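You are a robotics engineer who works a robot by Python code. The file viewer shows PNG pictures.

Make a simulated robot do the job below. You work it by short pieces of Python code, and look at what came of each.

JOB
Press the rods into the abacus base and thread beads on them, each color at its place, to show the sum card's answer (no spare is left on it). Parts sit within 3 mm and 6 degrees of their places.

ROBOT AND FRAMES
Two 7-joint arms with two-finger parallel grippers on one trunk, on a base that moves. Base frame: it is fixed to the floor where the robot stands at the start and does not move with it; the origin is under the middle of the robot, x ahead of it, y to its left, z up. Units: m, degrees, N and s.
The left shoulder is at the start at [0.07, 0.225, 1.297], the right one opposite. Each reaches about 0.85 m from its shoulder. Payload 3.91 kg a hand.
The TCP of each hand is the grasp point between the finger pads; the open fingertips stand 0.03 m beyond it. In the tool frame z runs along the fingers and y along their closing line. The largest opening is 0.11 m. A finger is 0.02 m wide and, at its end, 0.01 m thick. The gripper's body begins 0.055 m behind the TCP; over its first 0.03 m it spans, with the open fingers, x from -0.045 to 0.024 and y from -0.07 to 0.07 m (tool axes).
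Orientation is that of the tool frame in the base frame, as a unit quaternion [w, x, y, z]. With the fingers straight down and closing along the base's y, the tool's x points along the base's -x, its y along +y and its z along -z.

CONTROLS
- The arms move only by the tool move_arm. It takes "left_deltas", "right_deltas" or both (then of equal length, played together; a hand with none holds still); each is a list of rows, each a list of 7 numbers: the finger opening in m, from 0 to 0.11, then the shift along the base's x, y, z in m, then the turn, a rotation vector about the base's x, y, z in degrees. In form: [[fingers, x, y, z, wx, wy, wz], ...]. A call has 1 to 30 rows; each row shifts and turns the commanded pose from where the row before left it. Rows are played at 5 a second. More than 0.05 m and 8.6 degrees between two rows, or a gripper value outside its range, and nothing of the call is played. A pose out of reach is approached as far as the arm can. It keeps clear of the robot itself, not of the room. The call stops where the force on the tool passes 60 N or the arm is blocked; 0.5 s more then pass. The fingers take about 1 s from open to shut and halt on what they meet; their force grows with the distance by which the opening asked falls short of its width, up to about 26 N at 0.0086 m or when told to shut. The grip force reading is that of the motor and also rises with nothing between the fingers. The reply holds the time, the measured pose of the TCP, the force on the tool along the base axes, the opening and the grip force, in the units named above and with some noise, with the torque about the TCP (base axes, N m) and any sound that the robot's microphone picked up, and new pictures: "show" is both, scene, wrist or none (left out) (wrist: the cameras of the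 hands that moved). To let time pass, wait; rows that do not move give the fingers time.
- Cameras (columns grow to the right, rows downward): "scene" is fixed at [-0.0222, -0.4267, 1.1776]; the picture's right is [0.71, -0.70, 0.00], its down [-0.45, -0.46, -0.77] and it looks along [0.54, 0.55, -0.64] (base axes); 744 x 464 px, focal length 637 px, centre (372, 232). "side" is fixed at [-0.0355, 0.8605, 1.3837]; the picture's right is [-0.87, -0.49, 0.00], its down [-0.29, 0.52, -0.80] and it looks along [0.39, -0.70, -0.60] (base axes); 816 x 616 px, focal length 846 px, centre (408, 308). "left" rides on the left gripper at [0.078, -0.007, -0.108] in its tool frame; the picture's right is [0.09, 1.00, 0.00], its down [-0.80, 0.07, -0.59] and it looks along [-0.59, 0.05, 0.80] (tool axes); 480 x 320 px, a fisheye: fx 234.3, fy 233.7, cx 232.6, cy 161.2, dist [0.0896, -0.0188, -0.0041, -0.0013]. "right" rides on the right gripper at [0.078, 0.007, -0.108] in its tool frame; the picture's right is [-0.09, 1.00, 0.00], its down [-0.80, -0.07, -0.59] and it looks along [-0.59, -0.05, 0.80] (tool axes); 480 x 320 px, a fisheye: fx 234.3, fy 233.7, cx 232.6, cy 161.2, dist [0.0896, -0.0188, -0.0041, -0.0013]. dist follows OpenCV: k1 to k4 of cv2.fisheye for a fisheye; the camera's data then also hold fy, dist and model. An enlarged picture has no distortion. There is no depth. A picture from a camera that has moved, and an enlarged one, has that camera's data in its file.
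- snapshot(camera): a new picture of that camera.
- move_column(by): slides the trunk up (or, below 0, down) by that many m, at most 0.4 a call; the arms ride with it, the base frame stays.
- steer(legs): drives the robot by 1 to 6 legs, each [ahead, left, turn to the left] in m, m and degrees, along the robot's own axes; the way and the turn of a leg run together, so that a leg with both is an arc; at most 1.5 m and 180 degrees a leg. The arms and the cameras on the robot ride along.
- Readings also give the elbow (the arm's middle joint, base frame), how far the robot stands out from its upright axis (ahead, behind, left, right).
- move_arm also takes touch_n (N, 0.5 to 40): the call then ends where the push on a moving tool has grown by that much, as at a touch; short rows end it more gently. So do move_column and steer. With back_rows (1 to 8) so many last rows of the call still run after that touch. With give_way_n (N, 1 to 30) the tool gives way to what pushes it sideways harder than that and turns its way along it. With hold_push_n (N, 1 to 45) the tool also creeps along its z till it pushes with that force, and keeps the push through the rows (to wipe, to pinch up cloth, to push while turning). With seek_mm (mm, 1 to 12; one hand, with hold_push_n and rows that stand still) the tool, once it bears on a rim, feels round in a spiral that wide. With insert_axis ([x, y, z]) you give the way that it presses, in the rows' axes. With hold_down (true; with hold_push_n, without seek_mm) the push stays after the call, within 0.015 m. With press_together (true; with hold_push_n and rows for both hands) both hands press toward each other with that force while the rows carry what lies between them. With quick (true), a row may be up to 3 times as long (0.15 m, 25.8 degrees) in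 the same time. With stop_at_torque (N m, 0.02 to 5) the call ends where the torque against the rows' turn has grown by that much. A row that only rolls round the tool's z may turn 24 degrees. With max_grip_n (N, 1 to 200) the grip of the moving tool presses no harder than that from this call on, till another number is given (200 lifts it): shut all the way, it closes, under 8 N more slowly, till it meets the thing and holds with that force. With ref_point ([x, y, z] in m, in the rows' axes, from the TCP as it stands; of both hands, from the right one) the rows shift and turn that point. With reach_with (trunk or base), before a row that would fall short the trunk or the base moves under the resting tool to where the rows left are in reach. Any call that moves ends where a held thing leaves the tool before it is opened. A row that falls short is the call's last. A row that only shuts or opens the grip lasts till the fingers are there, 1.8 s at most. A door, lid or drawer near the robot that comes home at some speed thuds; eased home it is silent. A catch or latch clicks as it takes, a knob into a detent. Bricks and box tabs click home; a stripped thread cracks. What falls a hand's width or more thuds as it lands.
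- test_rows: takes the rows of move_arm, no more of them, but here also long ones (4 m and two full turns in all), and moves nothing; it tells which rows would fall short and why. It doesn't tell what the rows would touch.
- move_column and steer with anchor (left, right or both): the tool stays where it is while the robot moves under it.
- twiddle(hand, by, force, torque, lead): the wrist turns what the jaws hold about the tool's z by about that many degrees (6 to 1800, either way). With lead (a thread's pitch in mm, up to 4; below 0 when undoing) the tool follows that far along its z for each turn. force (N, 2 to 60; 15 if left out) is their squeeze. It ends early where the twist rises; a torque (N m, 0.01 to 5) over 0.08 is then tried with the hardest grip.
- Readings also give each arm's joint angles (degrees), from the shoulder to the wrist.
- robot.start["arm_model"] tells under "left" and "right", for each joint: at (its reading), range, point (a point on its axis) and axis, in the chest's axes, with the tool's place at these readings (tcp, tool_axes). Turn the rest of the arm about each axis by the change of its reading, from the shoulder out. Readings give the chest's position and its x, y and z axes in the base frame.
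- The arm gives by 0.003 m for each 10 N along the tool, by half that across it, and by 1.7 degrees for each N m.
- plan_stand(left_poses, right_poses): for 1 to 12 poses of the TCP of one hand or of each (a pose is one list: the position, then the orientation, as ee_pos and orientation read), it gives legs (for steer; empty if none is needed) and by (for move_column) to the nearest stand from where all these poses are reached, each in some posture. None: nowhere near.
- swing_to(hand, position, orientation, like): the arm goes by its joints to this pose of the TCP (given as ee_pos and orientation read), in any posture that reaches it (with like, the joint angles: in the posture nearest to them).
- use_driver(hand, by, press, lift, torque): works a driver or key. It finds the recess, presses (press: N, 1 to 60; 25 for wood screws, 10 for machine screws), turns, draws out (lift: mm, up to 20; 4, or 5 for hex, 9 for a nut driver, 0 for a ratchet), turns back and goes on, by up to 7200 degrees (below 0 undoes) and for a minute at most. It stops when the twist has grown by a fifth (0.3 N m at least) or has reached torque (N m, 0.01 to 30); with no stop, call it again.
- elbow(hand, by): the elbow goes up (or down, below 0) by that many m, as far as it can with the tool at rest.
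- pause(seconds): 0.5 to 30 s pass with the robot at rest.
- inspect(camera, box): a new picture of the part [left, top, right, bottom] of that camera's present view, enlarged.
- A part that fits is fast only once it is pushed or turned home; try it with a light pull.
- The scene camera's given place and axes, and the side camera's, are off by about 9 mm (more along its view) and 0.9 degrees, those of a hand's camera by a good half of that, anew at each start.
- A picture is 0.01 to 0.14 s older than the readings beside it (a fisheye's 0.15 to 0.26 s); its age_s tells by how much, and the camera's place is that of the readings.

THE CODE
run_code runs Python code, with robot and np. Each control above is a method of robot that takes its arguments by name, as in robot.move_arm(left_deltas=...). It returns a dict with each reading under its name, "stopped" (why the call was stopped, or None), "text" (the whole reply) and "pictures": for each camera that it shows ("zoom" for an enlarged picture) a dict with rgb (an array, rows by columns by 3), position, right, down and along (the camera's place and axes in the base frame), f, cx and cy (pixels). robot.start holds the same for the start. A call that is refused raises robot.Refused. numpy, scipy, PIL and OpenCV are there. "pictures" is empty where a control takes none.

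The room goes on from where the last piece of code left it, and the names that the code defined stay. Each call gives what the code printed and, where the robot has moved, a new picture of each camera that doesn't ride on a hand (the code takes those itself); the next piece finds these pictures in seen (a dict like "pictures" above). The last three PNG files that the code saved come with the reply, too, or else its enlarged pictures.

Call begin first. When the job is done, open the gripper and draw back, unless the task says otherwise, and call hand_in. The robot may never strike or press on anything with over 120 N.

Request:
begin()

```text
The code runs in /workdir/runs/start0.
clock: 0.0
left_ee_pos: [0.42, 0.1247, 0.8153]
left_orientation: [-0.001, 0.003, 1.0, -0.004]
left_contact_force: [1.4, -0.1, -0.2]
left_torque: [-0.02, 0.01, 0.0]
left_grip_width: 0.1097
left_finger_force: 0.0
left_joint angles: [1.4, -0.9, -15.3, 90.5, 6.3, -93.4, 8.8]
left_elbow: [0.0934, 0.2145, 0.996]
right_ee_pos: [0.4485, -0.2369, 0.8827]
right_orientation: [0.002, 0.0, 1.0, 0.0]
right_contact_force: [0.7, 0.2, 0.4]
right_torque: [0.03, 0.03, 0.01]
right_grip_width: 0.1099
right_finger_force: 0.0
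right_joint angles: [54.9, 43.9, -69.9, 85.0, -83.2, -23.2, 125.3]
right_elbow: [0.2586, -0.4174, 1.1706]
trunk travel left (down, up): [-0.792, 0.148]
robot x, y, heading: [0.0015, 0.0014, 0.0]
stands out: [0.523, 0.272, 0.28, 0.497]
chest position: [-0.0338, -0.0016, 1.2994]
chest axes: [[0.9997, 0.0, 0.0263], [0.0, 1.0, 0.0009], [-0.0263, -0.0009, 0.9997]]
at 0 s; pictures: scene, side
```

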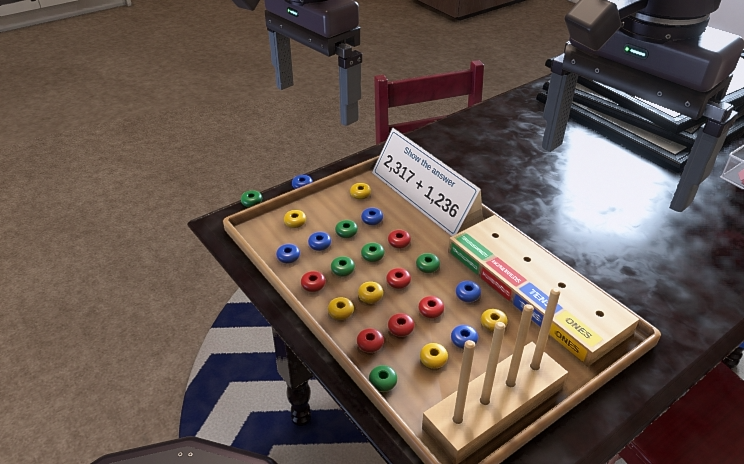

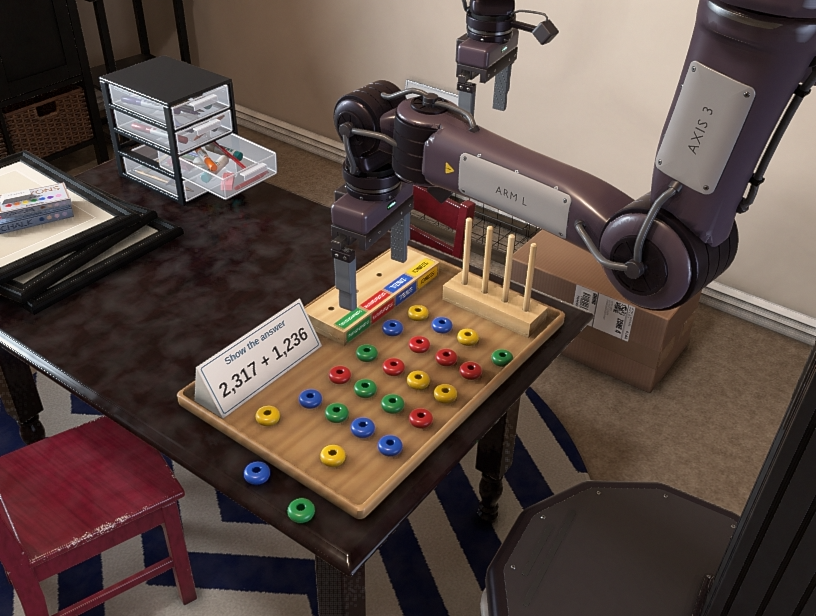

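```python
from PIL import Image
import cv2
print(robot.start.keys())
print(robot.start['arm_model'])
def save(p,name): Image.fromarray(np.asarray(p['rgb']).astype(np.uint8)).save(name)
r=robot.inspect(camera='scene',box=[360,110,660,380]); p=r['pictures']['zoom']; save(p,'a.png'); print({k:v for k,v in p.items() if k!='rgb'}, p['rgb'].shape)
r=robot.snapshot(camera='left'); p=r['pictures']['left']; save(p,'b.png'); print({k:v for k,v in p.items() if k!='rgb'})
r=robot.snapshot(camera='right'); p=r['pictures']['right']; save(p,'c.png'); print({k:v for k,v in p.items() if k!='rgb'})
print(r['text'])
```

```text
dict_keys(['stopped', 'text', 'clock', 'left_ee_pos', 'left_orientation', 'left_contact_force', 'left_torque', 'left_grip_width', 'left_finger_force', 'left_joint angles', 'left_elbow', 'right_ee_pos', 'right_orientation', 'right_contact_force', 'right_torque', 'right_grip_width', 'right_finger_force', 'right_joint angles', 'right_elbow', 'trunk travel left (down, up)', 'robot x, y, heading', 'stands out', 'chest position', 'chest axes', 'pictures', 'arm_model'])
{'left': {'at': [1.38, -0.88, -15.33, 90.46, 6.25, -93.45, 8.84], 'range': [[-66.0, 170.0], [-23.0, 147.0], [-147.0, 147.0], [2.0, 144.0], [-84.0, 84.0], [-115.0, 115.0], [-172.0, 172.0]], 'point': [[0.1039, 0.1562, -0.0063], [0.1039, 0.2262, -0.0063], [0.1037, 0.2247, -0.0963], [0.1225, 0.216, -0.3062], [0.3975, 0.1403, -0.3233], [0.4716, 0.1285, -0.3227], [0.4686, 0.128, -0.3776]], 'axis': [[0.0, -1.0, 0.0009], [1.0, 0.0, -0.0022], [0.0022, 0.0163, 0.9999], [-0.2644, -0.9643, 0.0163], [-0.0055, 0.0184, 0.9998], [-0.1578, -0.9873, 0.0173], [0.0539, 0.0089, 0.9985]], 'slides': [False, False, False, False, False, False, False], 'tcp': [0.4613, 0.1268, -0.5124], 'tool_axes': [[-0.9985, 0.005, 0.0538], [0.0045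, 0.9999, -0.0092], [-0.0539, -0.0089, -0.9985]]}, 'right': {'at': [54.9, 43.89, -69.88, 85.01, -83.2, -23.21, 125.34], 'range': [[-66.0, 170.0], [-23.0, 147.0], [-147.0, 147.0], [2.0, 144.0], [-84.0, 84.0], [-115.0, 115.0], [-172.0, 172.0]], 'point': [[0.1039, -0.1538, -0.006], [0.1039, -0.2238, -0.0059], [0.156, -0.2863, -0.0445], [0.292, -0.4184, -0.1369], [0.5232, -0.2585, -0.1879], [0.5027, -0.2346, -0.2559], [0.5, -0.2348, -0.3109]], 'axis': [[0.0, -1.0, 0.0009], [-0.5962, -0.0007, -0.8028], [0.5786, -0.6936, -0.4291], [0.3685, -0.247, 0.8962], [0.5131, -0.7498, -0.4177], [0.8134, 0.5802, -0.0423], [-0.0496, -0.0033, -0.9988]], 'slides': [False, False, False, False, False, False, False], 'tcp': [0.4933, -0.2352, -0.4457], 'tool_axes': [[-0.9988, -0.0022, 0.0496], [-0.0023, 1.0, -0.0032], [-0.0496, -0.0033, -0.9988]]}}
{'position': array([-0.0222, -0.4267,  1.1776]), 'right': array([ 0.7147, -0.6995,  0.    ]), 'down': array([-0.4481, -0.4578, -0.7679]), 'along': array([ 0.5371,  0.5488, -0.6406]), 'f': 1095.4, 'cx': 134.8, 'cy': 209.7, 'age_s': 0.031} (464, 744, 3)
{'position': array([0.3401, 0.119 , 0.9235]), 'right': array([-0.0836,  0.9965, -0.0074]), 'down': array([0.8021, 0.0716, 0.593 ]), 'along': array([ 0.5914,  0.0437, -0.8052]), 'f': 234.3, 'cx': 232.6, 'cy': 161.2, 'fy': 233.7, 'dist': array([ 0.0896, -0.0188, -0.0041, -0.0013]), 'model': 'fisheye', 'age_s': 0.159}
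{'position': array([ 0.3694, -0.2299,  0.992 ]), 'right': array([8.550e-02, 9.963e-01, 1.000e-04]), 'down': array([ 0.7988, -0.0685,  0.5976]), 'along': array([ 0.5954, -0.051 , -0.8018]), 'f': 234.3, 'cx': 232.6, 'cy': 161.2, 'fy': 233.7, 'dist': array([ 0.0896, -0.0188, -0.0041, -0.0013]), 'model': 'fisheye', 'age_s': 0.164}
taken
at 0 s; pictures: a.png, b.png, c.png
```

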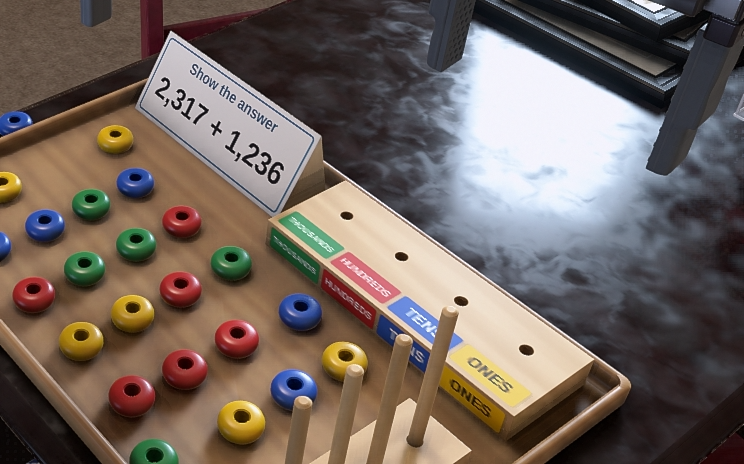

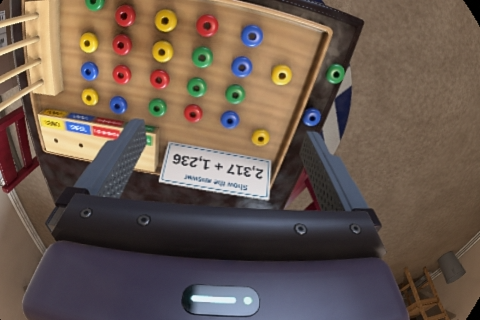

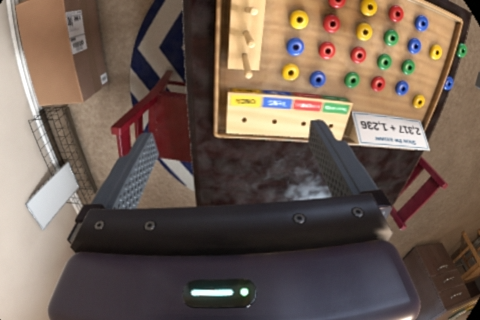

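```python
r=robot.inspect(camera='scene',box=[400,270,680,464]); p=r['pictures']['zoom']; save(p,'a.png')
r=robot.inspect(camera='side',box=[290,200,570,360]); p=r['pictures']['zoom']; save(p,'b.png')
r=robot.inspect(camera='side',box=[170,280,440,540]); p=r['pictures']['zoom']; save(p,'c.png')
```

```text
at 0 s; pictures: a.png, b.png, c.png
```

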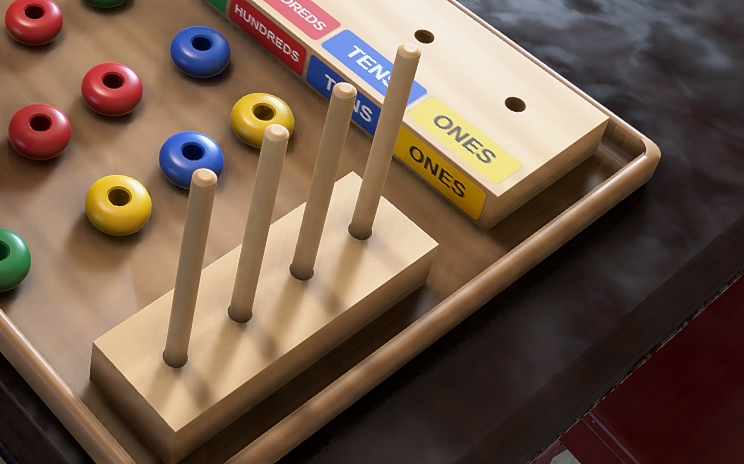

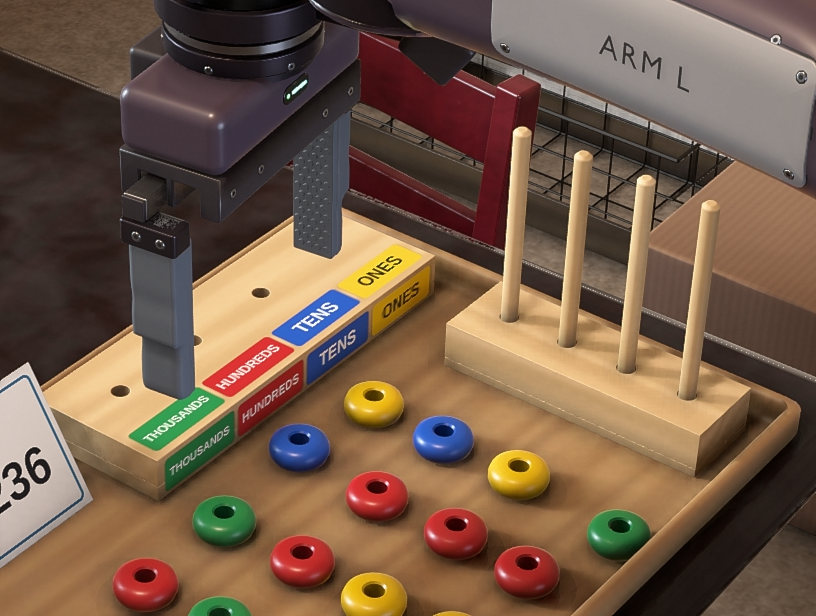

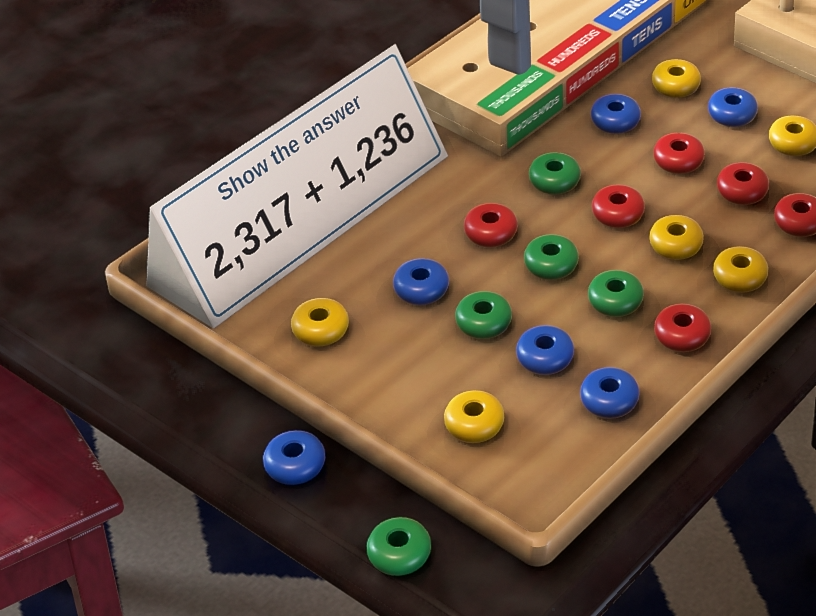

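```python
from scipy.spatial.transform import Rotation as Rot
def ray(p,u,v):
    if p.get('model')=='fisheye':
        K=np.array([[p['f'],0,p['cx']],[0,p['fy'],p['cy']],[0,0,1.]])
        x,y=cv2.fisheye.undistortPoints(np.array([[[u,v]]],float),K,np.array(p['dist'],float))[0,0]
    else:
        x=(u-p['cx'])/p['f']; y=(v-p['cy'])/p['f']
    d=x*np.array(p['right'])+y*np.array(p['down'])+np.array(p['along'])
    return np.array(p['position'],float),d/np.linalg.norm(d)
def tri(rays):
    A=np.zeros((3,3));b=np.zeros(3)
    for o,d in rays:
        M=np.eye(3)-np.outer(d,d);A+=M;b+=M@o
    X=np.linalg.solve(A,b)
    return X,[np.linalg.norm(np.cross(X-o,d)) for o,d in rays]
S=robot.start['pictures']['scene'];D=robot.start['pictures']['side']
pts={'rod1':((469,343),(533,244)),'rod2':((499,324),(511,235)),'rod3':((529,306),(490,227)),'rod4':((554,288),(469,219)),
'rod1b':((459,420),(526,310)),'rod4b':((536,368),(465,284)),
'hTh':((495,235),(331,308)),'hTens':((563,285),(379,274)),
'Gnear':((383,375),(502,354)),'Yfar':((360,188),(267,412)),'Y2':((294,215),(333,452)),'Yones':((494,316),(418,310)),'Gout':((251,196),(301,507))}
for k,(a,b) in pts.items():
    X,e=tri([ray(S,*a),ray(D,*b)]);print(k,X.round(4),np.round(e,4))
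```

```text
rod1 [ 0.3389 -0.1947  0.6814] [0.0023 0.0023]
rod2 [ 0.379  -0.2011  0.6827] [0.0029 0.0029]
rod3 [ 0.4196 -0.2084  0.683 ] [0.0047 0.0047]
rod4 [ 0.4591 -0.2126  0.6846] [0.0053 0.0053]
rod1b [ 0.3391 -0.197   0.5515] [0.0013 0.0013]
rod4b [ 0.4607 -0.216   0.5515] [0.0031 0.0031]
hTh [ 0.6142 -0.0353  0.563 ] [0.0039 0.0039]
hTens [ 0.6    -0.1627  0.5582] [0.0039 0.0039]
Gnear [ 0.33   -0.0866  0.5407] [0.0004 0.0004]
Yfar [0.564  0.2031 0.5527] [0.0026 0.0026]
Y2 [0.4396 0.2228 0.5537] [0.0021 0.0021]
Yones [ 0.5011 -0.1233  0.5417] [0.0029 0.0029]
Gout [0.4252 0.3173 0.5488] [0.0016 0.0016]
at 0 s; pictures: none, as the robot has not moved
```

```python
import time
def onplane(r,z):
    o,d=r; return o+d*(z-o[2])/d[2]
sc={'G':[(346,226),(372,249),(343,263),(428,260),(383,375)],'R':[(399,236),(313,279),(398,275),(431,304),(401,321),(370,338)],
'B':[(372,213),(319,238),(288,250),(469,289),(464,333)],'Y':[(360,188),(294,215),(371,290),(341,305),(494,316),(434,352)]}
rough={}
for c,l in sc.items():
    for i,uv in enumerate(l):
        rough[c+str(i)]=onplane(ray(S,*uv),0.546); print(c,i,rough[c+str(i)].round(3))
q=[0,0,1,0]
poses=[[0.614,-0.035,0.74]+q,[0.614,-0.035,0.63]+q,[0.595,-0.23,0.74]+q,[0.339,-0.195,0.66]+q,[0.339,-0.195,0.75]+q,[0.52,0.14,0.555]+q,[0.39,0.17,0.555]+q,[0.33,-0.08,0.555]+q]
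print(robot.plan_stand(right_poses=poses)['text'])
```

```text
G 0 [0.489 0.153 0.546]
G 1 [0.48  0.086 0.546]
G 2 [0.428 0.093 0.546]
G 3 [0.521 0.011 0.546]
G 4 [ 0.327 -0.089  0.546]
R 0 [0.53  0.079 0.546]
R 1 [0.374 0.099 0.546]
R 2 [0.467 0.02  0.546]
R 3 [ 0.458 -0.051  0.546]
R 4 [ 0.406 -0.044  0.546]
R 5 [ 0.356 -0.036  0.546]
B 0 [0.541 0.148 0.546]
B 1 [0.439 0.161 0.546]
B 2 [0.388 0.172 0.546]
B 3 [ 0.517 -0.069  0.546]
B 4 [ 0.449 -0.116  0.546]
Y 0 [0.574 0.211 0.546]
Y 1 [0.448 0.232 0.546]
Y 2 [0.418 0.025 0.546]
Y 3 [0.369 0.033 0.546]
Y 4 [ 0.501 -0.125  0.546]
Y 5 [ 0.398 -0.109  0.546]
legs: [[0.075, 0.15, 0.0]]
by: -0.3
at 0 s; pictures: scene, side
```

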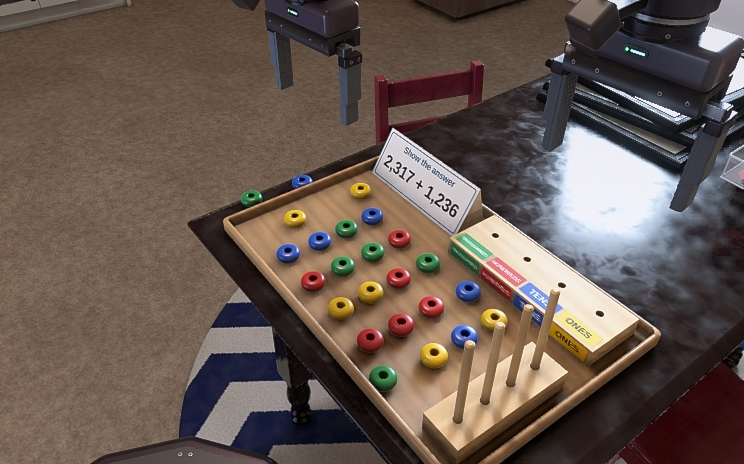

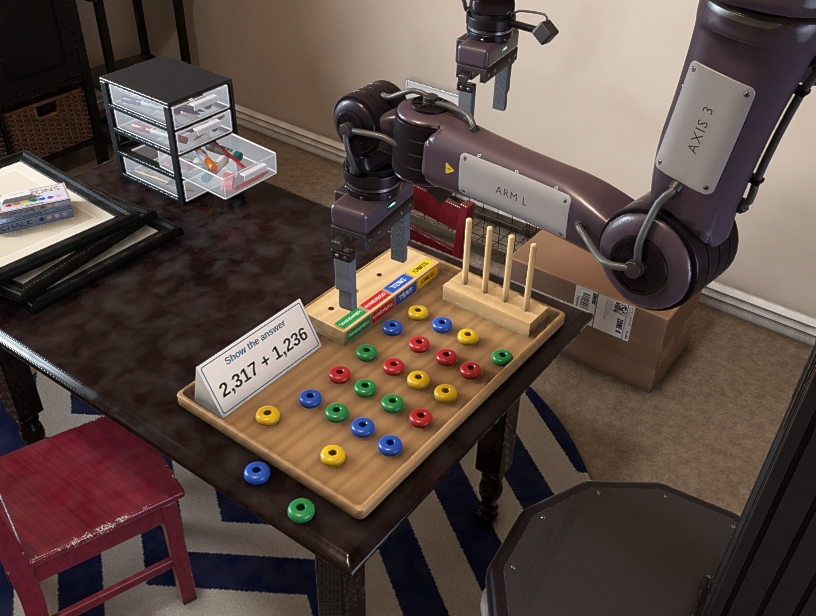

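```python
ST={'last':robot.start}
GR={'left':0.11,'right':0.11}
def q2R(q): return Rot.from_quat([q[1],q[2],q[3],q[0]])
def R2q(R):
    x,y,z,w=R.as_quat(); return [w,x,y,z]
def Rdown(yaw=0): return Rot.from_euler('z',yaw,degrees=True)*q2R([0,0,1,0])
def pose(h='right',r=None):
    r=r or ST['last']; return np.array(r[h+'_ee_pos'],float),q2R(r[h+'_orientation'])
def rep(r,h='right'):
    p,R=pose(h,r); e=(R*Rdown(0).inv()).as_rotvec(degrees=True)
    print(f"t={r['clock']} {h} p={p.round(4)} rot={e.round(2)} F={r[h+'_contact_force']} w={r[h+'_grip_width']} ff={r[h+'_finger_force']} stop={r['stopped']}")
def mv(h,rows,**kw):
    r=robot.move_arm(**{h+'_deltas':[list(map(float,x)) for x in rows]},**kw); ST['last']=r; GR[h]=rows[-1][0]; return r
def mkrows(dp,dr,g,step=0.03,astep=6):
    n=int(max(1,np.ceil(np.linalg.norm(dp)/step),np.ceil(np.linalg.norm(dr)/astep)))
    return [[g,*(np.array(dp)/n),*(np.array(dr)/n)] for _ in range(n)]
def goto(h,p=None,R=None,g=None,step=0.03,astep=6,still=0,**kw):
    p0,R0=pose(h); g=GR[h] if g is None else g
    dp=np.zeros(3) if p is None else np.array(p)-p0
    dr=np.zeros(3) if R is None else (R*R0.inv()).as_rotvec(degrees=True)
    rows=mkrows(dp,dr,g,step,astep)+[[g,0,0,0,0,0,0]]*still
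    while rows:
        r=mv(h,rows[:30],**kw); rows=rows[30:]
        if r['stopped']: break
    return r
rows=mkrows([-0.09,0.345,0.07],[0,0,40],0.11)
print(robot.test_rows(left_deltas=[list(map(float,x)) for x in rows])['text'])
r=mv('left',rows,show='wrist'); print(r['text']); save(r['pictures']['left'],'a.png')
```

```text
left hand would fall short: row 8, 9, 10, 11, 12, 13 (row 8: the arm would meet the robot's body; short by 0.027 m and 3.0 degrees; another posture of the arm reaches the last pose; with reach_with the robot looks for a place from which the rows are in reach)
clock: 3.7
left_ee_pos: [0.3714, 0.3112, 0.8507]
left_orientation: [-0.001, -0.185, 0.983, -0.003]
left_contact_force: [-0.3, 0.3, 0.8]
left_torque: [0.01, -0.02, -0.01]
left_grip_width: 0.1097
left_finger_force: 0.1
left_joint angles: [-2.0, -9.0, 28.4, 103.1, -40.4, -101.3, 32.4]
left_elbow: [0.0776, 0.189, 0.9982]
left hand out of reach, approached as far as the arm can: row 8 (row 8: the arm would meet the robot's body; short by 0.028 m and 3.0 degrees)
right_ee_pos: [0.4471, -0.2362, 0.8833]
right_orientation: [0.003, -0.001, 1.0, 0.0]
right_contact_force: [-0.5, 0.0, -0.2]
right_torque: [0.02, 0.02, 0.02]
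right_grip_width: 0.1099
right_finger_force: 0.1
right_joint angles: [54.8, 44.0, -69.7, 85.3, -83.2, -23.3, 125.3]
right_elbow: [0.2639, -0.4196, 1.1671]
left joints allow a turn about the tool's z of: [0.0, -210.0]
trunk travel left (down, up): [-0.792, 0.148]
robot x, y, heading: [0.0015, 0.0014, 0.0]
stands out: [0.522, 0.272, 0.381, 0.497]
chest position: [-0.0331, -0.0006, 1.301]
chest axes: [[0.9997, 0.0, 0.0264], [0.0, 1.0, 0.0004], [-0.0264, -0.0004, 0.9997]]
at 4 s; pictures: scene, side, a.png
```

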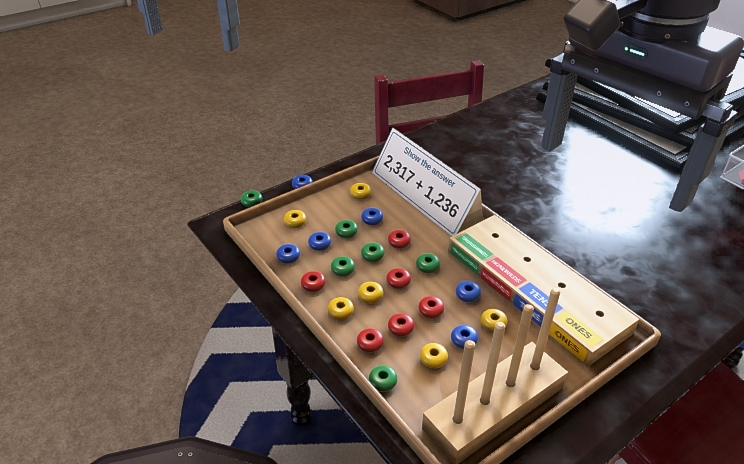

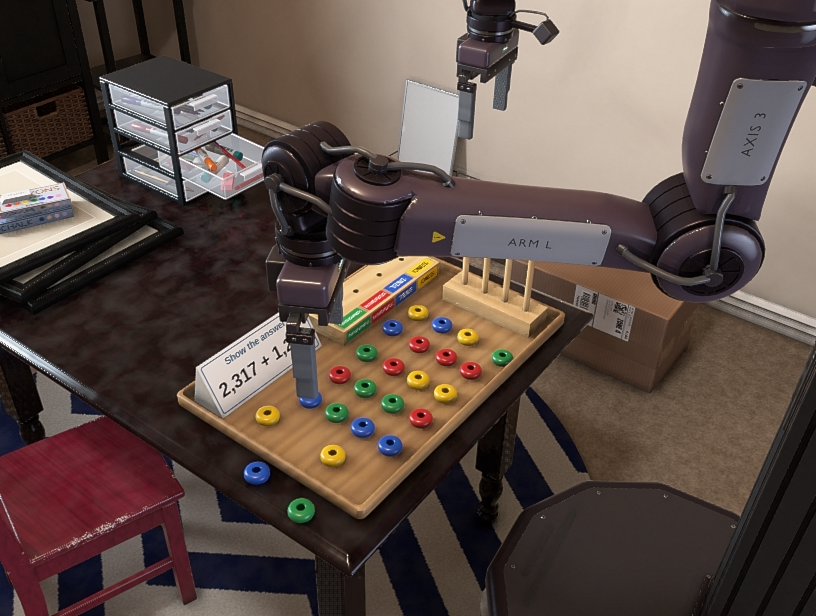

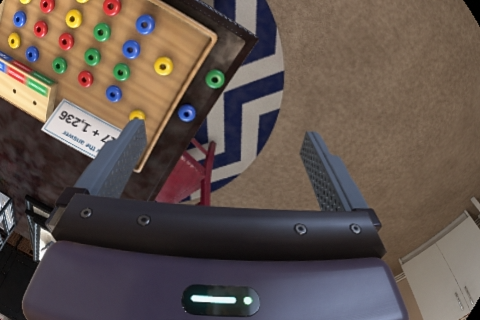

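```python
r=robot.swing_to(hand='left',position=[0.31,0.49,0.84],orientation=R2q(Rdown(45)),like=[0,8,40,92,0,-92,0]); ST['last']=r; print(r['text'])
r2=robot.snapshot(camera='left'); save(r2['pictures']['left'],'a.png')
```

```text
Traceback (most recent call last):
  File "code6", line 2, in <module>
    r=robot.swing_to(hand='left',position=[0.31,0.49,0.84],orientation=R2q(Rdown(45)),like=[0,8,40,92,0,-92,0]); ST['last']=r; print(r['text'])
Refused: it found no way there; nothing moved
at 4 s; pictures: scene, side
```

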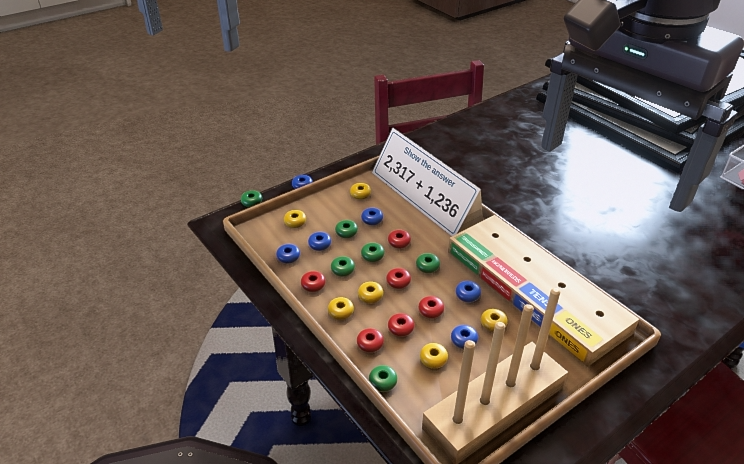

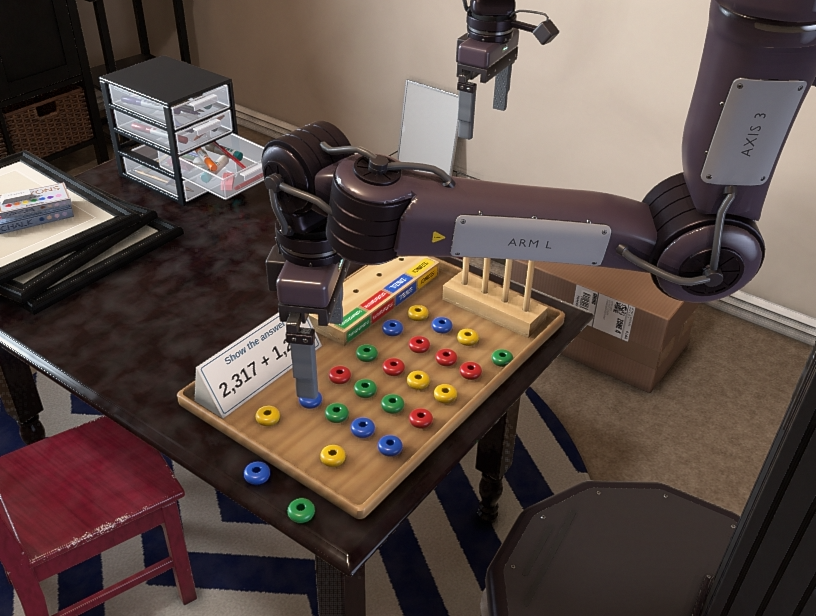

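```python
from scipy.optimize import least_squares
AM=robot.start['arm_model']
def fk(h,qd):
    m=AM[h]; R=Rot.identity(); t=np.zeros(3); pts=[]
    for i in range(7):
        a=np.array(m['axis'][i]);a/=np.linalg.norm(a);p=np.array(m['point'][i])
        pts.append(R.apply(p)+t)
        Ri=Rot.from_rotvec(a*np.radians(qd[i]-m['at'][i]))
        t=R.apply(p-Ri.apply(p))+t; R=R*Ri
    T=Rot.from_matrix(np.array(m['tool_axes']).T)
    return R.apply(m['tcp'])+t,R*T,np.array(pts)
def chest(r=None):
    r=r or ST['last']; return np.array(r['chest position']),Rot.from_matrix(np.array(r['chest axes']).T)
def fkw(h,qd,ch=None):
    c,C=ch or chest(); p,R,pts=fk(h,qd); return C.apply(p)+c,C*R,C.apply(pts)+c
for h in('left','right'):
    p,R,pts=fkw(h,ST['last'][h+'_joint angles']);print(p.round(4),pose(h)[0],(R*pose(h)[1].inv()).as_rotvec(degrees=True).round(2))
def ik(h,p,R,q0,ch=None,w=1e-4):
    lo,hi=np.array(AM[h]['range']).T
    def f(q):
        pp,RR,_=fkw(h,q,ch); return np.r_[(pp-p)*10,(RR*R.inv()).as_rotvec(),w*(q-q0)*0.1]
    s=least_squares(f,np.clip(q0,lo+1,hi-1),bounds=(lo,hi)); return s.x,np.linalg.norm(s.fun[:6])
for q0 in([0,8,40,92,0,-92,0],[0,30,20,90,-40,-80,30],[20,40,0,90,-60,-50,60]):
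    q,e=ik('left',np.array([0.31,0.49,0.84]),Rdown(45),np.array(q0,float));print(q.round(1),round(e,4),fkw('left',q)[2][3].round(3))
```

```text
[0.3943 0.3117 0.8371] [0.3714 0.3112 0.8507] [-0.15  1.53 -0.05]
[ 0.4717 -0.2352  0.8691] [ 0.4471 -0.2362  0.8833] [-0.1   1.52  0.15]
[ -3.   -3.   47.5 102.7   1.  -98.5  -3.5] 0.0 [0.069 0.224 0.997]
[  2.7  -5.4  58.4 101.2 -33.1 -99.5  19.3] 0.0 [0.096 0.214 0.998]
[-14.   88.4 -23.4  98.7 -53.1  -6.8 141.5] 0.0 [0.085 0.525 1.277]
at 4 s; pictures: none, as the robot has not moved
```

```python
def fkw(h,qd,ch=None):
    c,C=ch or chest(); p,R,pts=fk(h,qd); C2=C*Rot.from_euler('y',-1.52,degrees=True)*Rot.identity()
    return C2.apply(p)+c,C2*R,C2.apply(pts)+c
for h in('left','right'):
    p,R,pts=fkw(h,ST['last'][h+'_joint angles']);print(p.round(4),pose(h)[0],(R*pose(h)[1].inv()).as_rotvec(degrees=True).round(2))
qq=[-5,10,35,100,0,-95,0]
p,R,pts=fkw('left',qq);print(p,pts.round(3))
try:
    r=robot.swing_to(hand='left',position=list(p),orientation=R2q(R),like=qq); ST['last']=r; print(r['text'])
except robot.Refused as e: print(e)
r2=robot.snapshot(camera='left'); save(r2['pictures']['left'],'a.png')
```

```text
[0.4065 0.3117 0.8486] [0.3714 0.3112 0.8507] [-0.15  0.01 -0.06]
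[ 0.4829 -0.2352  0.8827] [ 0.4471 -0.2362  0.8833] [-0.1   0.    0.15]
[0.36935825 0.52572191 0.88089527] [[0.071 0.156 1.3  ]
 [0.071 0.226 1.3  ]
 [0.066 0.241 1.212]
 [0.07  0.289 1.006]
 [0.305 0.444 1.05 ]
 [0.367 0.484 1.066]
 [0.368 0.496 1.013]]
clock: 5.8
left_ee_pos: [0.369, 0.5253, 0.8804]
left_orientation: [0.037, -0.292, 0.95, 0.107]
left_contact_force: [0.8, -0.4, -0.4]
left_torque: [0.02, -0.03, -0.01]
left_grip_width: 0.1097
left_finger_force: 0.2
left_joint angles: [-0.2, 12.9, 32.3, 93.9, -5.6, -94.5, 7.3]
left_elbow: [0.0845, 0.3033, 1.0056]
right_ee_pos: [0.4473, -0.2355, 0.884]
right_orientation: [0.003, -0.001, 1.0, 0.0]
right_contact_force: [1.1, 0.3, 1.2]
right_torque: [0.0, 0.0, 0.0]
right_grip_width: 0.1099
right_finger_force: 0.1
right_joint angles: [54.8, 44.1, -69.7, 85.3, -83.2, -23.3, 125.4]
right_elbow: [0.2639, -0.4196, 1.1671]
trunk travel left (down, up): [-0.792, 0.148]
robot x, y, heading: [0.0015, 0.0014, 0.0]
stands out: [0.522, 0.272, 0.59, 0.496]
chest position: [-0.0329, 0.0009, 1.2987]
chest axes: [[0.9996, 0.0, 0.0265], [0.0, 1.0, -0.0004], [-0.0265, 0.0004, 0.9996]]
at 6 s; pictures: scene, side, a.png
```

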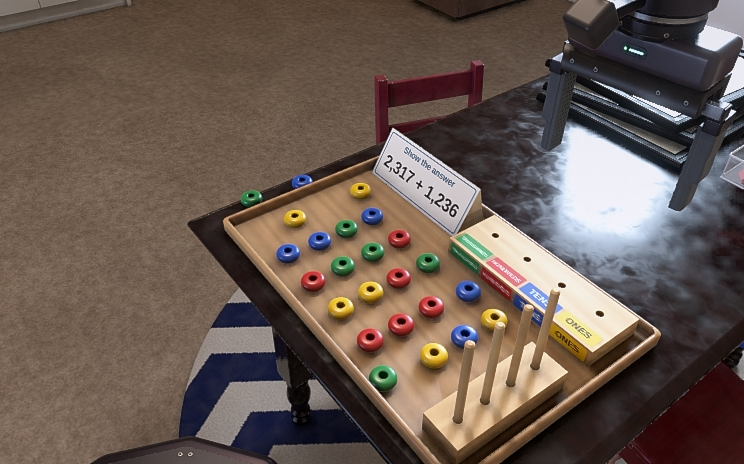

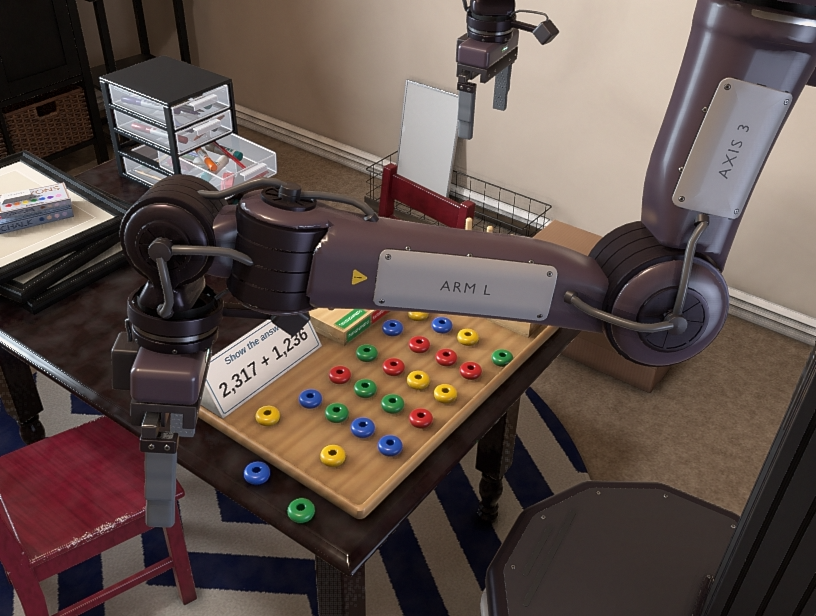

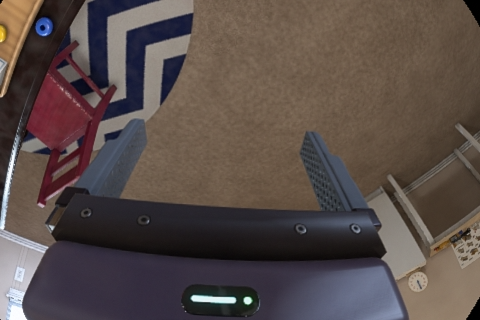

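```python
def fkw(h,qd,ch=None):
    c,C=ch or chest(); p,R,pts=fk(h,qd); C2=C*Rot.from_euler('y',-1.52,degrees=True); c=c+np.array([-0.0355,0,0.001])
    return C2.apply(p)+c,C2*R,C2.apply(pts)+c
c0,C0=chest()
T={'hTh hi':[0.614,-0.035,0.74],'hTh lo':[0.614,-0.035,0.62],'hOne hi':[0.595,-0.23,0.74],'hOne lo':[0.595,-0.23,0.62],'rod1':[0.339,-0.195,0.65],'rod1 hi':[0.339,-0.195,0.72],
'B0':[0.541,0.148,0.56],'B2':[0.388,0.172,0.56],'R5':[0.356,-0.036,0.56],'R5hi':[0.356,-0.036,0.66]}
for st in([0.03,0.15,-0.22],[0.05,0.15,-0.25],[0.05,0.2,-0.22]):
    print(st)
    for k,p in T.items():
        sh=c0+st+np.array([0.104,-0.225,0]); az=np.degrees(np.arctan2(p[1]-sh[1],p[0]-sh[0]))
        q,e=ik('right',np.array(p),Rdown(-9),np.array([30,0,-az,70,0,-90,0.]),(c0+st,C0))
        print('  ',k,q.round(0),round(e,3),fkw('right',q,(c0+st,C0))[2][3].round(2))
for uv in[(297,420)]: print('leg',onplane(ray(S,*uv),0))
for uv in[(488,520)]: print('leg',onplane(ray(D,*uv),0))
for uv in[(352,570),(592,315)]: print('corner',onplane(ray(D,*uv),0.53))
for uv in[(188,222),(395,460)]: print('edge',onplane(ray(S,*uv),0.53))
```

```text
[0.03, 0.15, -0.22]
   hTh hi [  36.   -2.   -5.   68.    6. -106.    8.] 0.0 [ 0.26 -0.06  0.85]
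   hTh lo [ 34.  -3.  -4.  51.   6. -87.   8.] 0.0 [ 0.26 -0.06  0.85]
   hOne hi [  35.   10.   15.   67.   -4. -105.   -4.] 0.0 [ 0.26 -0.13  0.85]
   hOne lo [ 34.  10.  14.  51.  -3. -87.  -5.] 0.0 [ 0.25 -0.13  0.85]
   rod1 [ -13.   -9.   27.  117.  -11. -102.   -9.] 0.0 [ 0.02 -0.04  0.78]
   rod1 hi [  -9.   -9.   28.  125.  -10. -114.  -11.] 0.0 [ 0.04 -0.04  0.78]
   B0 [ 27. -15. -21.  47.  13. -79.  21.] 0.0 [0.22 0.01 0.84]
   B2 [  2.  -5. -41.  82.  24. -88.  26.] 0.0 [ 0.1  -0.04  0.78]
   R5 [-18.   2.  -9. 104.   9. -87.   9.] 0.0 [ 0.   -0.08  0.79]
   R5hi [ -17.    5.  -10.  119.    8. -104.   12.] 0.0 [ 0.01 -0.09  0.79]
[0.05, 0.15, -0.25]
   hTh hi [  33.   -1.   -6.   77.    6. -112.    9.] 0.0 [ 0.27 -0.06  0.82]
   hTh lo [ 29.  -2.  -5.  64.   6. -95.   8.] 0.0 [ 0.25 -0.06  0.8 ]
   hOne hi [  33.    9.   16.   76.   -5. -111.   -5.] 0.0 [ 0.27 -0.13  0.82]
   hOne lo [ 29.   9.  16.  63.  -4. -94.  -5.] 0.0 [ 0.25 -0.12  0.8 ]
   rod1 [ -15.  -12.   30.  124.  -12. -107.  -11.] 0.0 [ 0.04 -0.02  0.76]
   rod1 hi [ -15.   -6.   25.  133.   -0. -115.  -17.] 0.063 [ 0.03 -0.05  0.75]
   B0 [ 22. -13. -25.  61.  16. -87.  21.] 0.0 [0.22 0.   0.79]
   B2 [  1.  -1. -45.  90.  26. -93.  28.] 0.0 [ 0.12 -0.05  0.75]
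   R5 [-22.   4. -10. 112.  10. -91.  10.] 0.0 [ 0.   -0.09  0.76]
   R5hi [ -19.    6.  -10.  126.    8. -108.   13.] 0.0 [ 0.01 -0.1   0.76]
[0.05, 0.2, -0.22]
   hTh hi [  31.    1.   -0.   75.    3. -108.    5.] 0.0 [ 0.27 -0.03  0.84]
   hTh lo [ 29.   0.   1.  60.   4. -90.   5.] 0.0 [ 0.25 -0.03  0.83]
   hOne hi [  34.   13.   20.   68.   -7. -106.   -8.] 0.0 [ 0.27 -0.1   0.85]
   hOne lo [ 32.  13.  19.  51.  -5. -87.  -8.] 0.0 [ 0.26 -0.1   0.85]
   rod1 [  -9.  -11.   40.  115.  -16. -103.  -16.] 0.0 [0.06 0.02 0.78]
   rod1 hi [  -5.  -11.   41.  124.  -15. -115.  -18.] 0.0 [0.08 0.02 0.78]
   B0 [ 19.  -9. -20.  61.  14. -83.  17.] 0.0 [0.21 0.03 0.81]
   B2 [ -4.   1. -37.  91.  23. -89.  23.] 0.0 [ 0.09 -0.02  0.78]
   R5 [-22.  -1.   2. 107.   4. -87.   3.] 0.0 [-0.   -0.02  0.79]
   R5hi [ -22.   -0.    2.  123.    2. -103.    5.] 0.0 [ 0.   -0.02  0.79]
leg [0.4135318 0.2470282 0.       ]
leg [ 0.37259933 -0.19824315  0.        ]
corner [0.32578299 0.35417629 0.53      ]
corner [ 0.2462887  -0.26443973  0.53      ]
edge [0.32585274 0.35417621 0.53      ]
edge [ 0.26265852 -0.1721242   0.53      ]
at 6 s; pictures: none, as the robot has not moved
```

```python
try:
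    r=robot.swing_to(hand='right',position=[0.50,-0.22,0.86],orientation=R2q(Rdown(-9)),like=[15,8,-5,80,0,-95,0]); ST['last']=r; print(r['text'])
except robot.Refused as e: print(e)
r=robot.steer(legs=[[0.02,0.15,0]]); ST['last']=r; print(r['text'])
```

```text
it found no way there; nothing moved
clock: 7.9
left_ee_pos: [0.3872, 0.6779, 0.88]
left_orientation: [0.039, -0.293, 0.949, 0.105]
left_contact_force: [0.3, -0.6, 0.3]
left_torque: [-0.02, 0.01, 0.0]
left_grip_width: 0.1097
left_finger_force: 0.0
left_joint angles: [-0.5, 12.7, 32.3, 94.9, -5.7, -94.9, 7.3]
left_elbow: [0.1021, 0.4512, 1.0066]
right_ee_pos: [0.468, -0.0832, 0.8844]
right_orientation: [0.003, -0.004, 1.0, -0.003]
right_contact_force: [0.6, -0.2, -0.5]
right_torque: [-0.01, -0.02, 0.0]
right_grip_width: 0.1099
right_finger_force: 0.0
right_joint angles: [54.5, 44.8, -69.5, 86.2, -83.1, -23.2, 125.5]
right_elbow: [0.2798, -0.275, 1.1741]
trunk travel left (down, up): [-0.791, 0.149]
robot x, y, heading: [0.021, 0.1485, 0.4]
stands out: [0.522, 0.271, 0.592, 0.494]
chest position: [-0.0104, 0.1543, 1.2988]
chest axes: [[0.9997, 0.0048, 0.0239], [-0.0047, 1.0, -0.0043], [-0.0239, 0.0042, 0.9997]]
at 8 s; pictures: scene, side
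```

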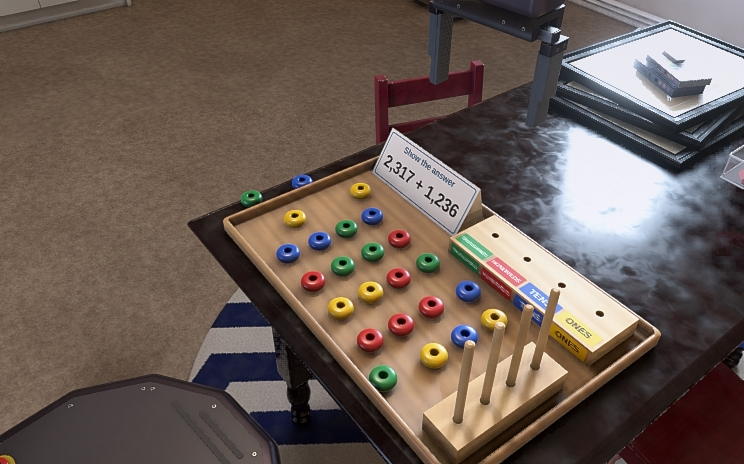

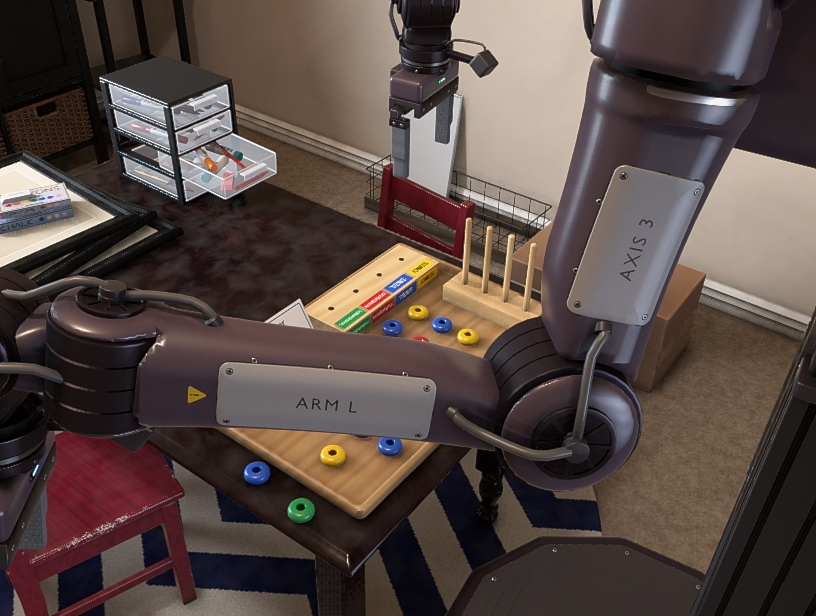

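```python
r=robot.elbow(hand='right',by=-0.2); ST['last']=r; print(r['text'])
```

```text
clock: 8.4
left_ee_pos: [0.3846, 0.6795, 0.8802]
left_orientation: [0.035, -0.294, 0.949, 0.111]
left_contact_force: [0.4, -0.4, -0.5]
left_torque: [-0.05, 0.0, 0.03]
left_grip_width: 0.1097
left_finger_force: 0.0
left_joint angles: [-1.0, 13.1, 32.0, 95.1, -5.6, -95.0, 7.6]
left_elbow: [0.0998, 0.4528, 1.0072]
right_ee_pos: [0.4674, -0.0843, 0.8835]
right_orientation: [0.003, -0.004, 1.0, -0.002]
right_contact_force: [0.8, 0.4, 0.3]
right_torque: [0.0, -0.01, 0.01]
right_grip_width: 0.1099
right_finger_force: 0.1
right_joint angles: [54.5, 44.8, -69.5, 86.3, -83.1, -23.2, 125.5]
right_elbow: [0.2802, -0.2748, 1.1697]
right hand out of reach, approached as far as the arm can: row 1
trunk travel left (down, up): [-0.791, 0.149]
robot x, y, heading: [0.0207, 0.1484, 0.3]
stands out: [0.521, 0.271, 0.592, 0.496]
chest position: [-0.0122, 0.1528, 1.2988]
chest axes: [[0.9997, 0.0043, 0.0241], [-0.0042, 1.0, -0.0035], [-0.0241, 0.0034, 0.9997]]
at 8 s; pictures: scene, side
```

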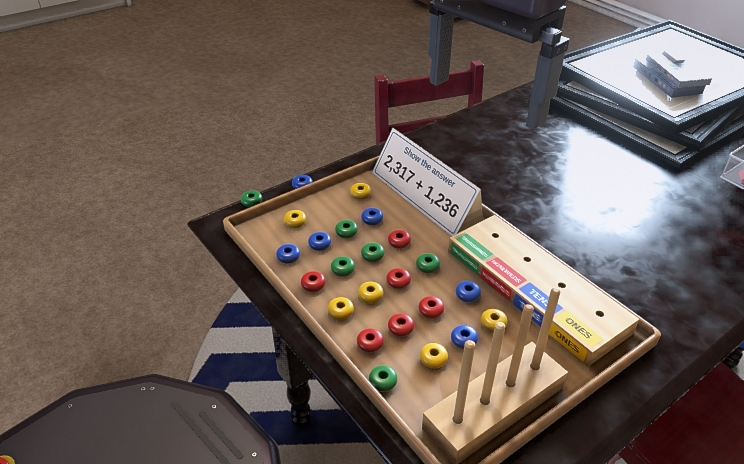

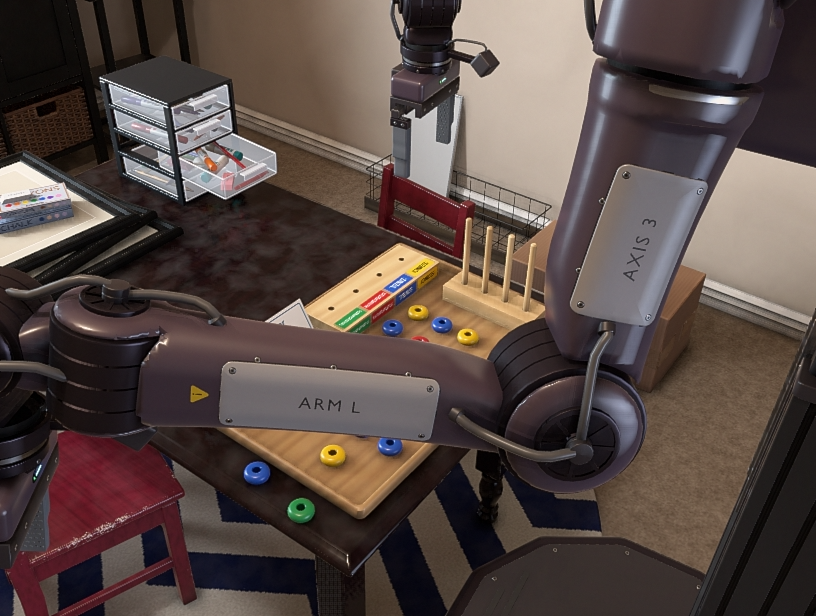

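```python
q0=np.array(ST['last']['right_joint angles'])
q1,e=ik('right',np.array([0.52,-0.10,0.90]),Rdown(-9),np.array([20,5,0,85,0,-100,0.]));print(q1.round(1),e)
for s in np.linspace(0,1,9):
    q=q0+(q1-q0)*s;p,R,pts=fkw('right',q);print(s,p.round(3),R.apply([0,0,1]).round(2),pts[3].round(2))
for k,(tp,lk) in enumerate([([0.52,-0.10,0.90],q1)]):
    try:
        r=robot.swing_to(hand='right',position=tp,orientation=R2q(Rdown(-9)),like=list(map(float,lk))); ST['last']=r; print(r['text']);break
    except robot.Refused as e: print(e)
```

```text
[  16.2    1.5    2.6   86.7    3.5 -104.4    2.9] 2.8102826493630467e-08
0.0 [ 0.466 -0.083  0.882] [ 0.01 -0.   -1.  ] [ 0.25 -0.27  1.18]
0.125 [ 0.53  -0.022  0.902] [ 0.26  0.09 -0.96] [ 0.25 -0.25  1.16]
0.25 [0.584 0.019 0.936] [ 0.47  0.13 -0.88] [ 0.25 -0.23  1.13]
0.375 [0.623 0.031 0.971] [ 0.61  0.09 -0.79] [ 0.25 -0.2   1.11]
0.5 [0.646 0.016 0.995] [ 0.66  0.   -0.75] [ 0.24 -0.18  1.09]
0.625 [ 0.648 -0.017  0.998] [ 0.62 -0.11 -0.78] [ 0.23 -0.15  1.07]
0.75 [ 0.627 -0.056  0.978] [ 0.48 -0.17 -0.86] [ 0.21 -0.13  1.05]
0.875 [ 0.583 -0.087  0.942] [ 0.25 -0.15 -0.96] [ 0.19 -0.1   1.03]
1.0 [ 0.52 -0.1   0.9 ] [-0. -0. -1.] [ 0.17 -0.08  1.02]
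it found no way there; nothing moved
at 8 s; pictures: scene, side
```

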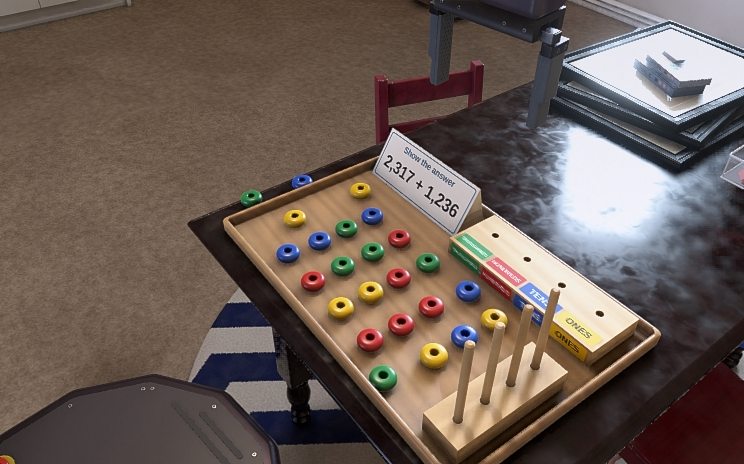

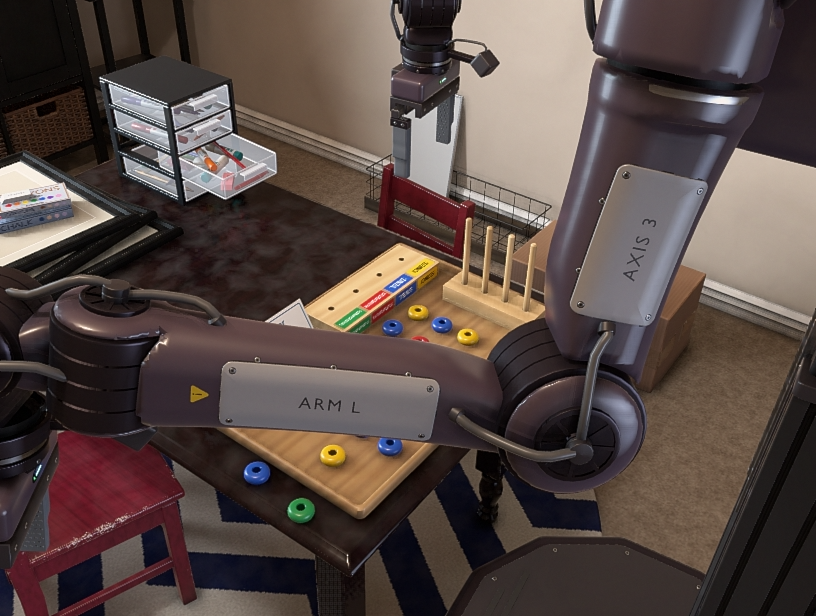

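```python
for s in (0.5,1.0):
    q=q0+(q1-q0)*s;p,R,pts=fkw('right',q)
    try:
        r=robot.swing_to(hand='right',position=list(map(float,p)),orientation=R2q(R),like=list(map(float,q))); ST['last']=r; rep(r); print(r['right_joint angles'])
    except robot.Refused as e: print(s,e);break
```

```text
t=11.0 right p=[0.6457 0.0165 0.9942] rot=[ -3.75 -41.53   9.39] F=[-0.2, -0.3, -0.1] w=0.1099 ff=0.0 stop=None
[34.4, 23.1, -33.3, 87.3, -38.2, -64.2, 62.7]
1.0 it found no way there; nothing moved
at 11 s; pictures: scene, side
```

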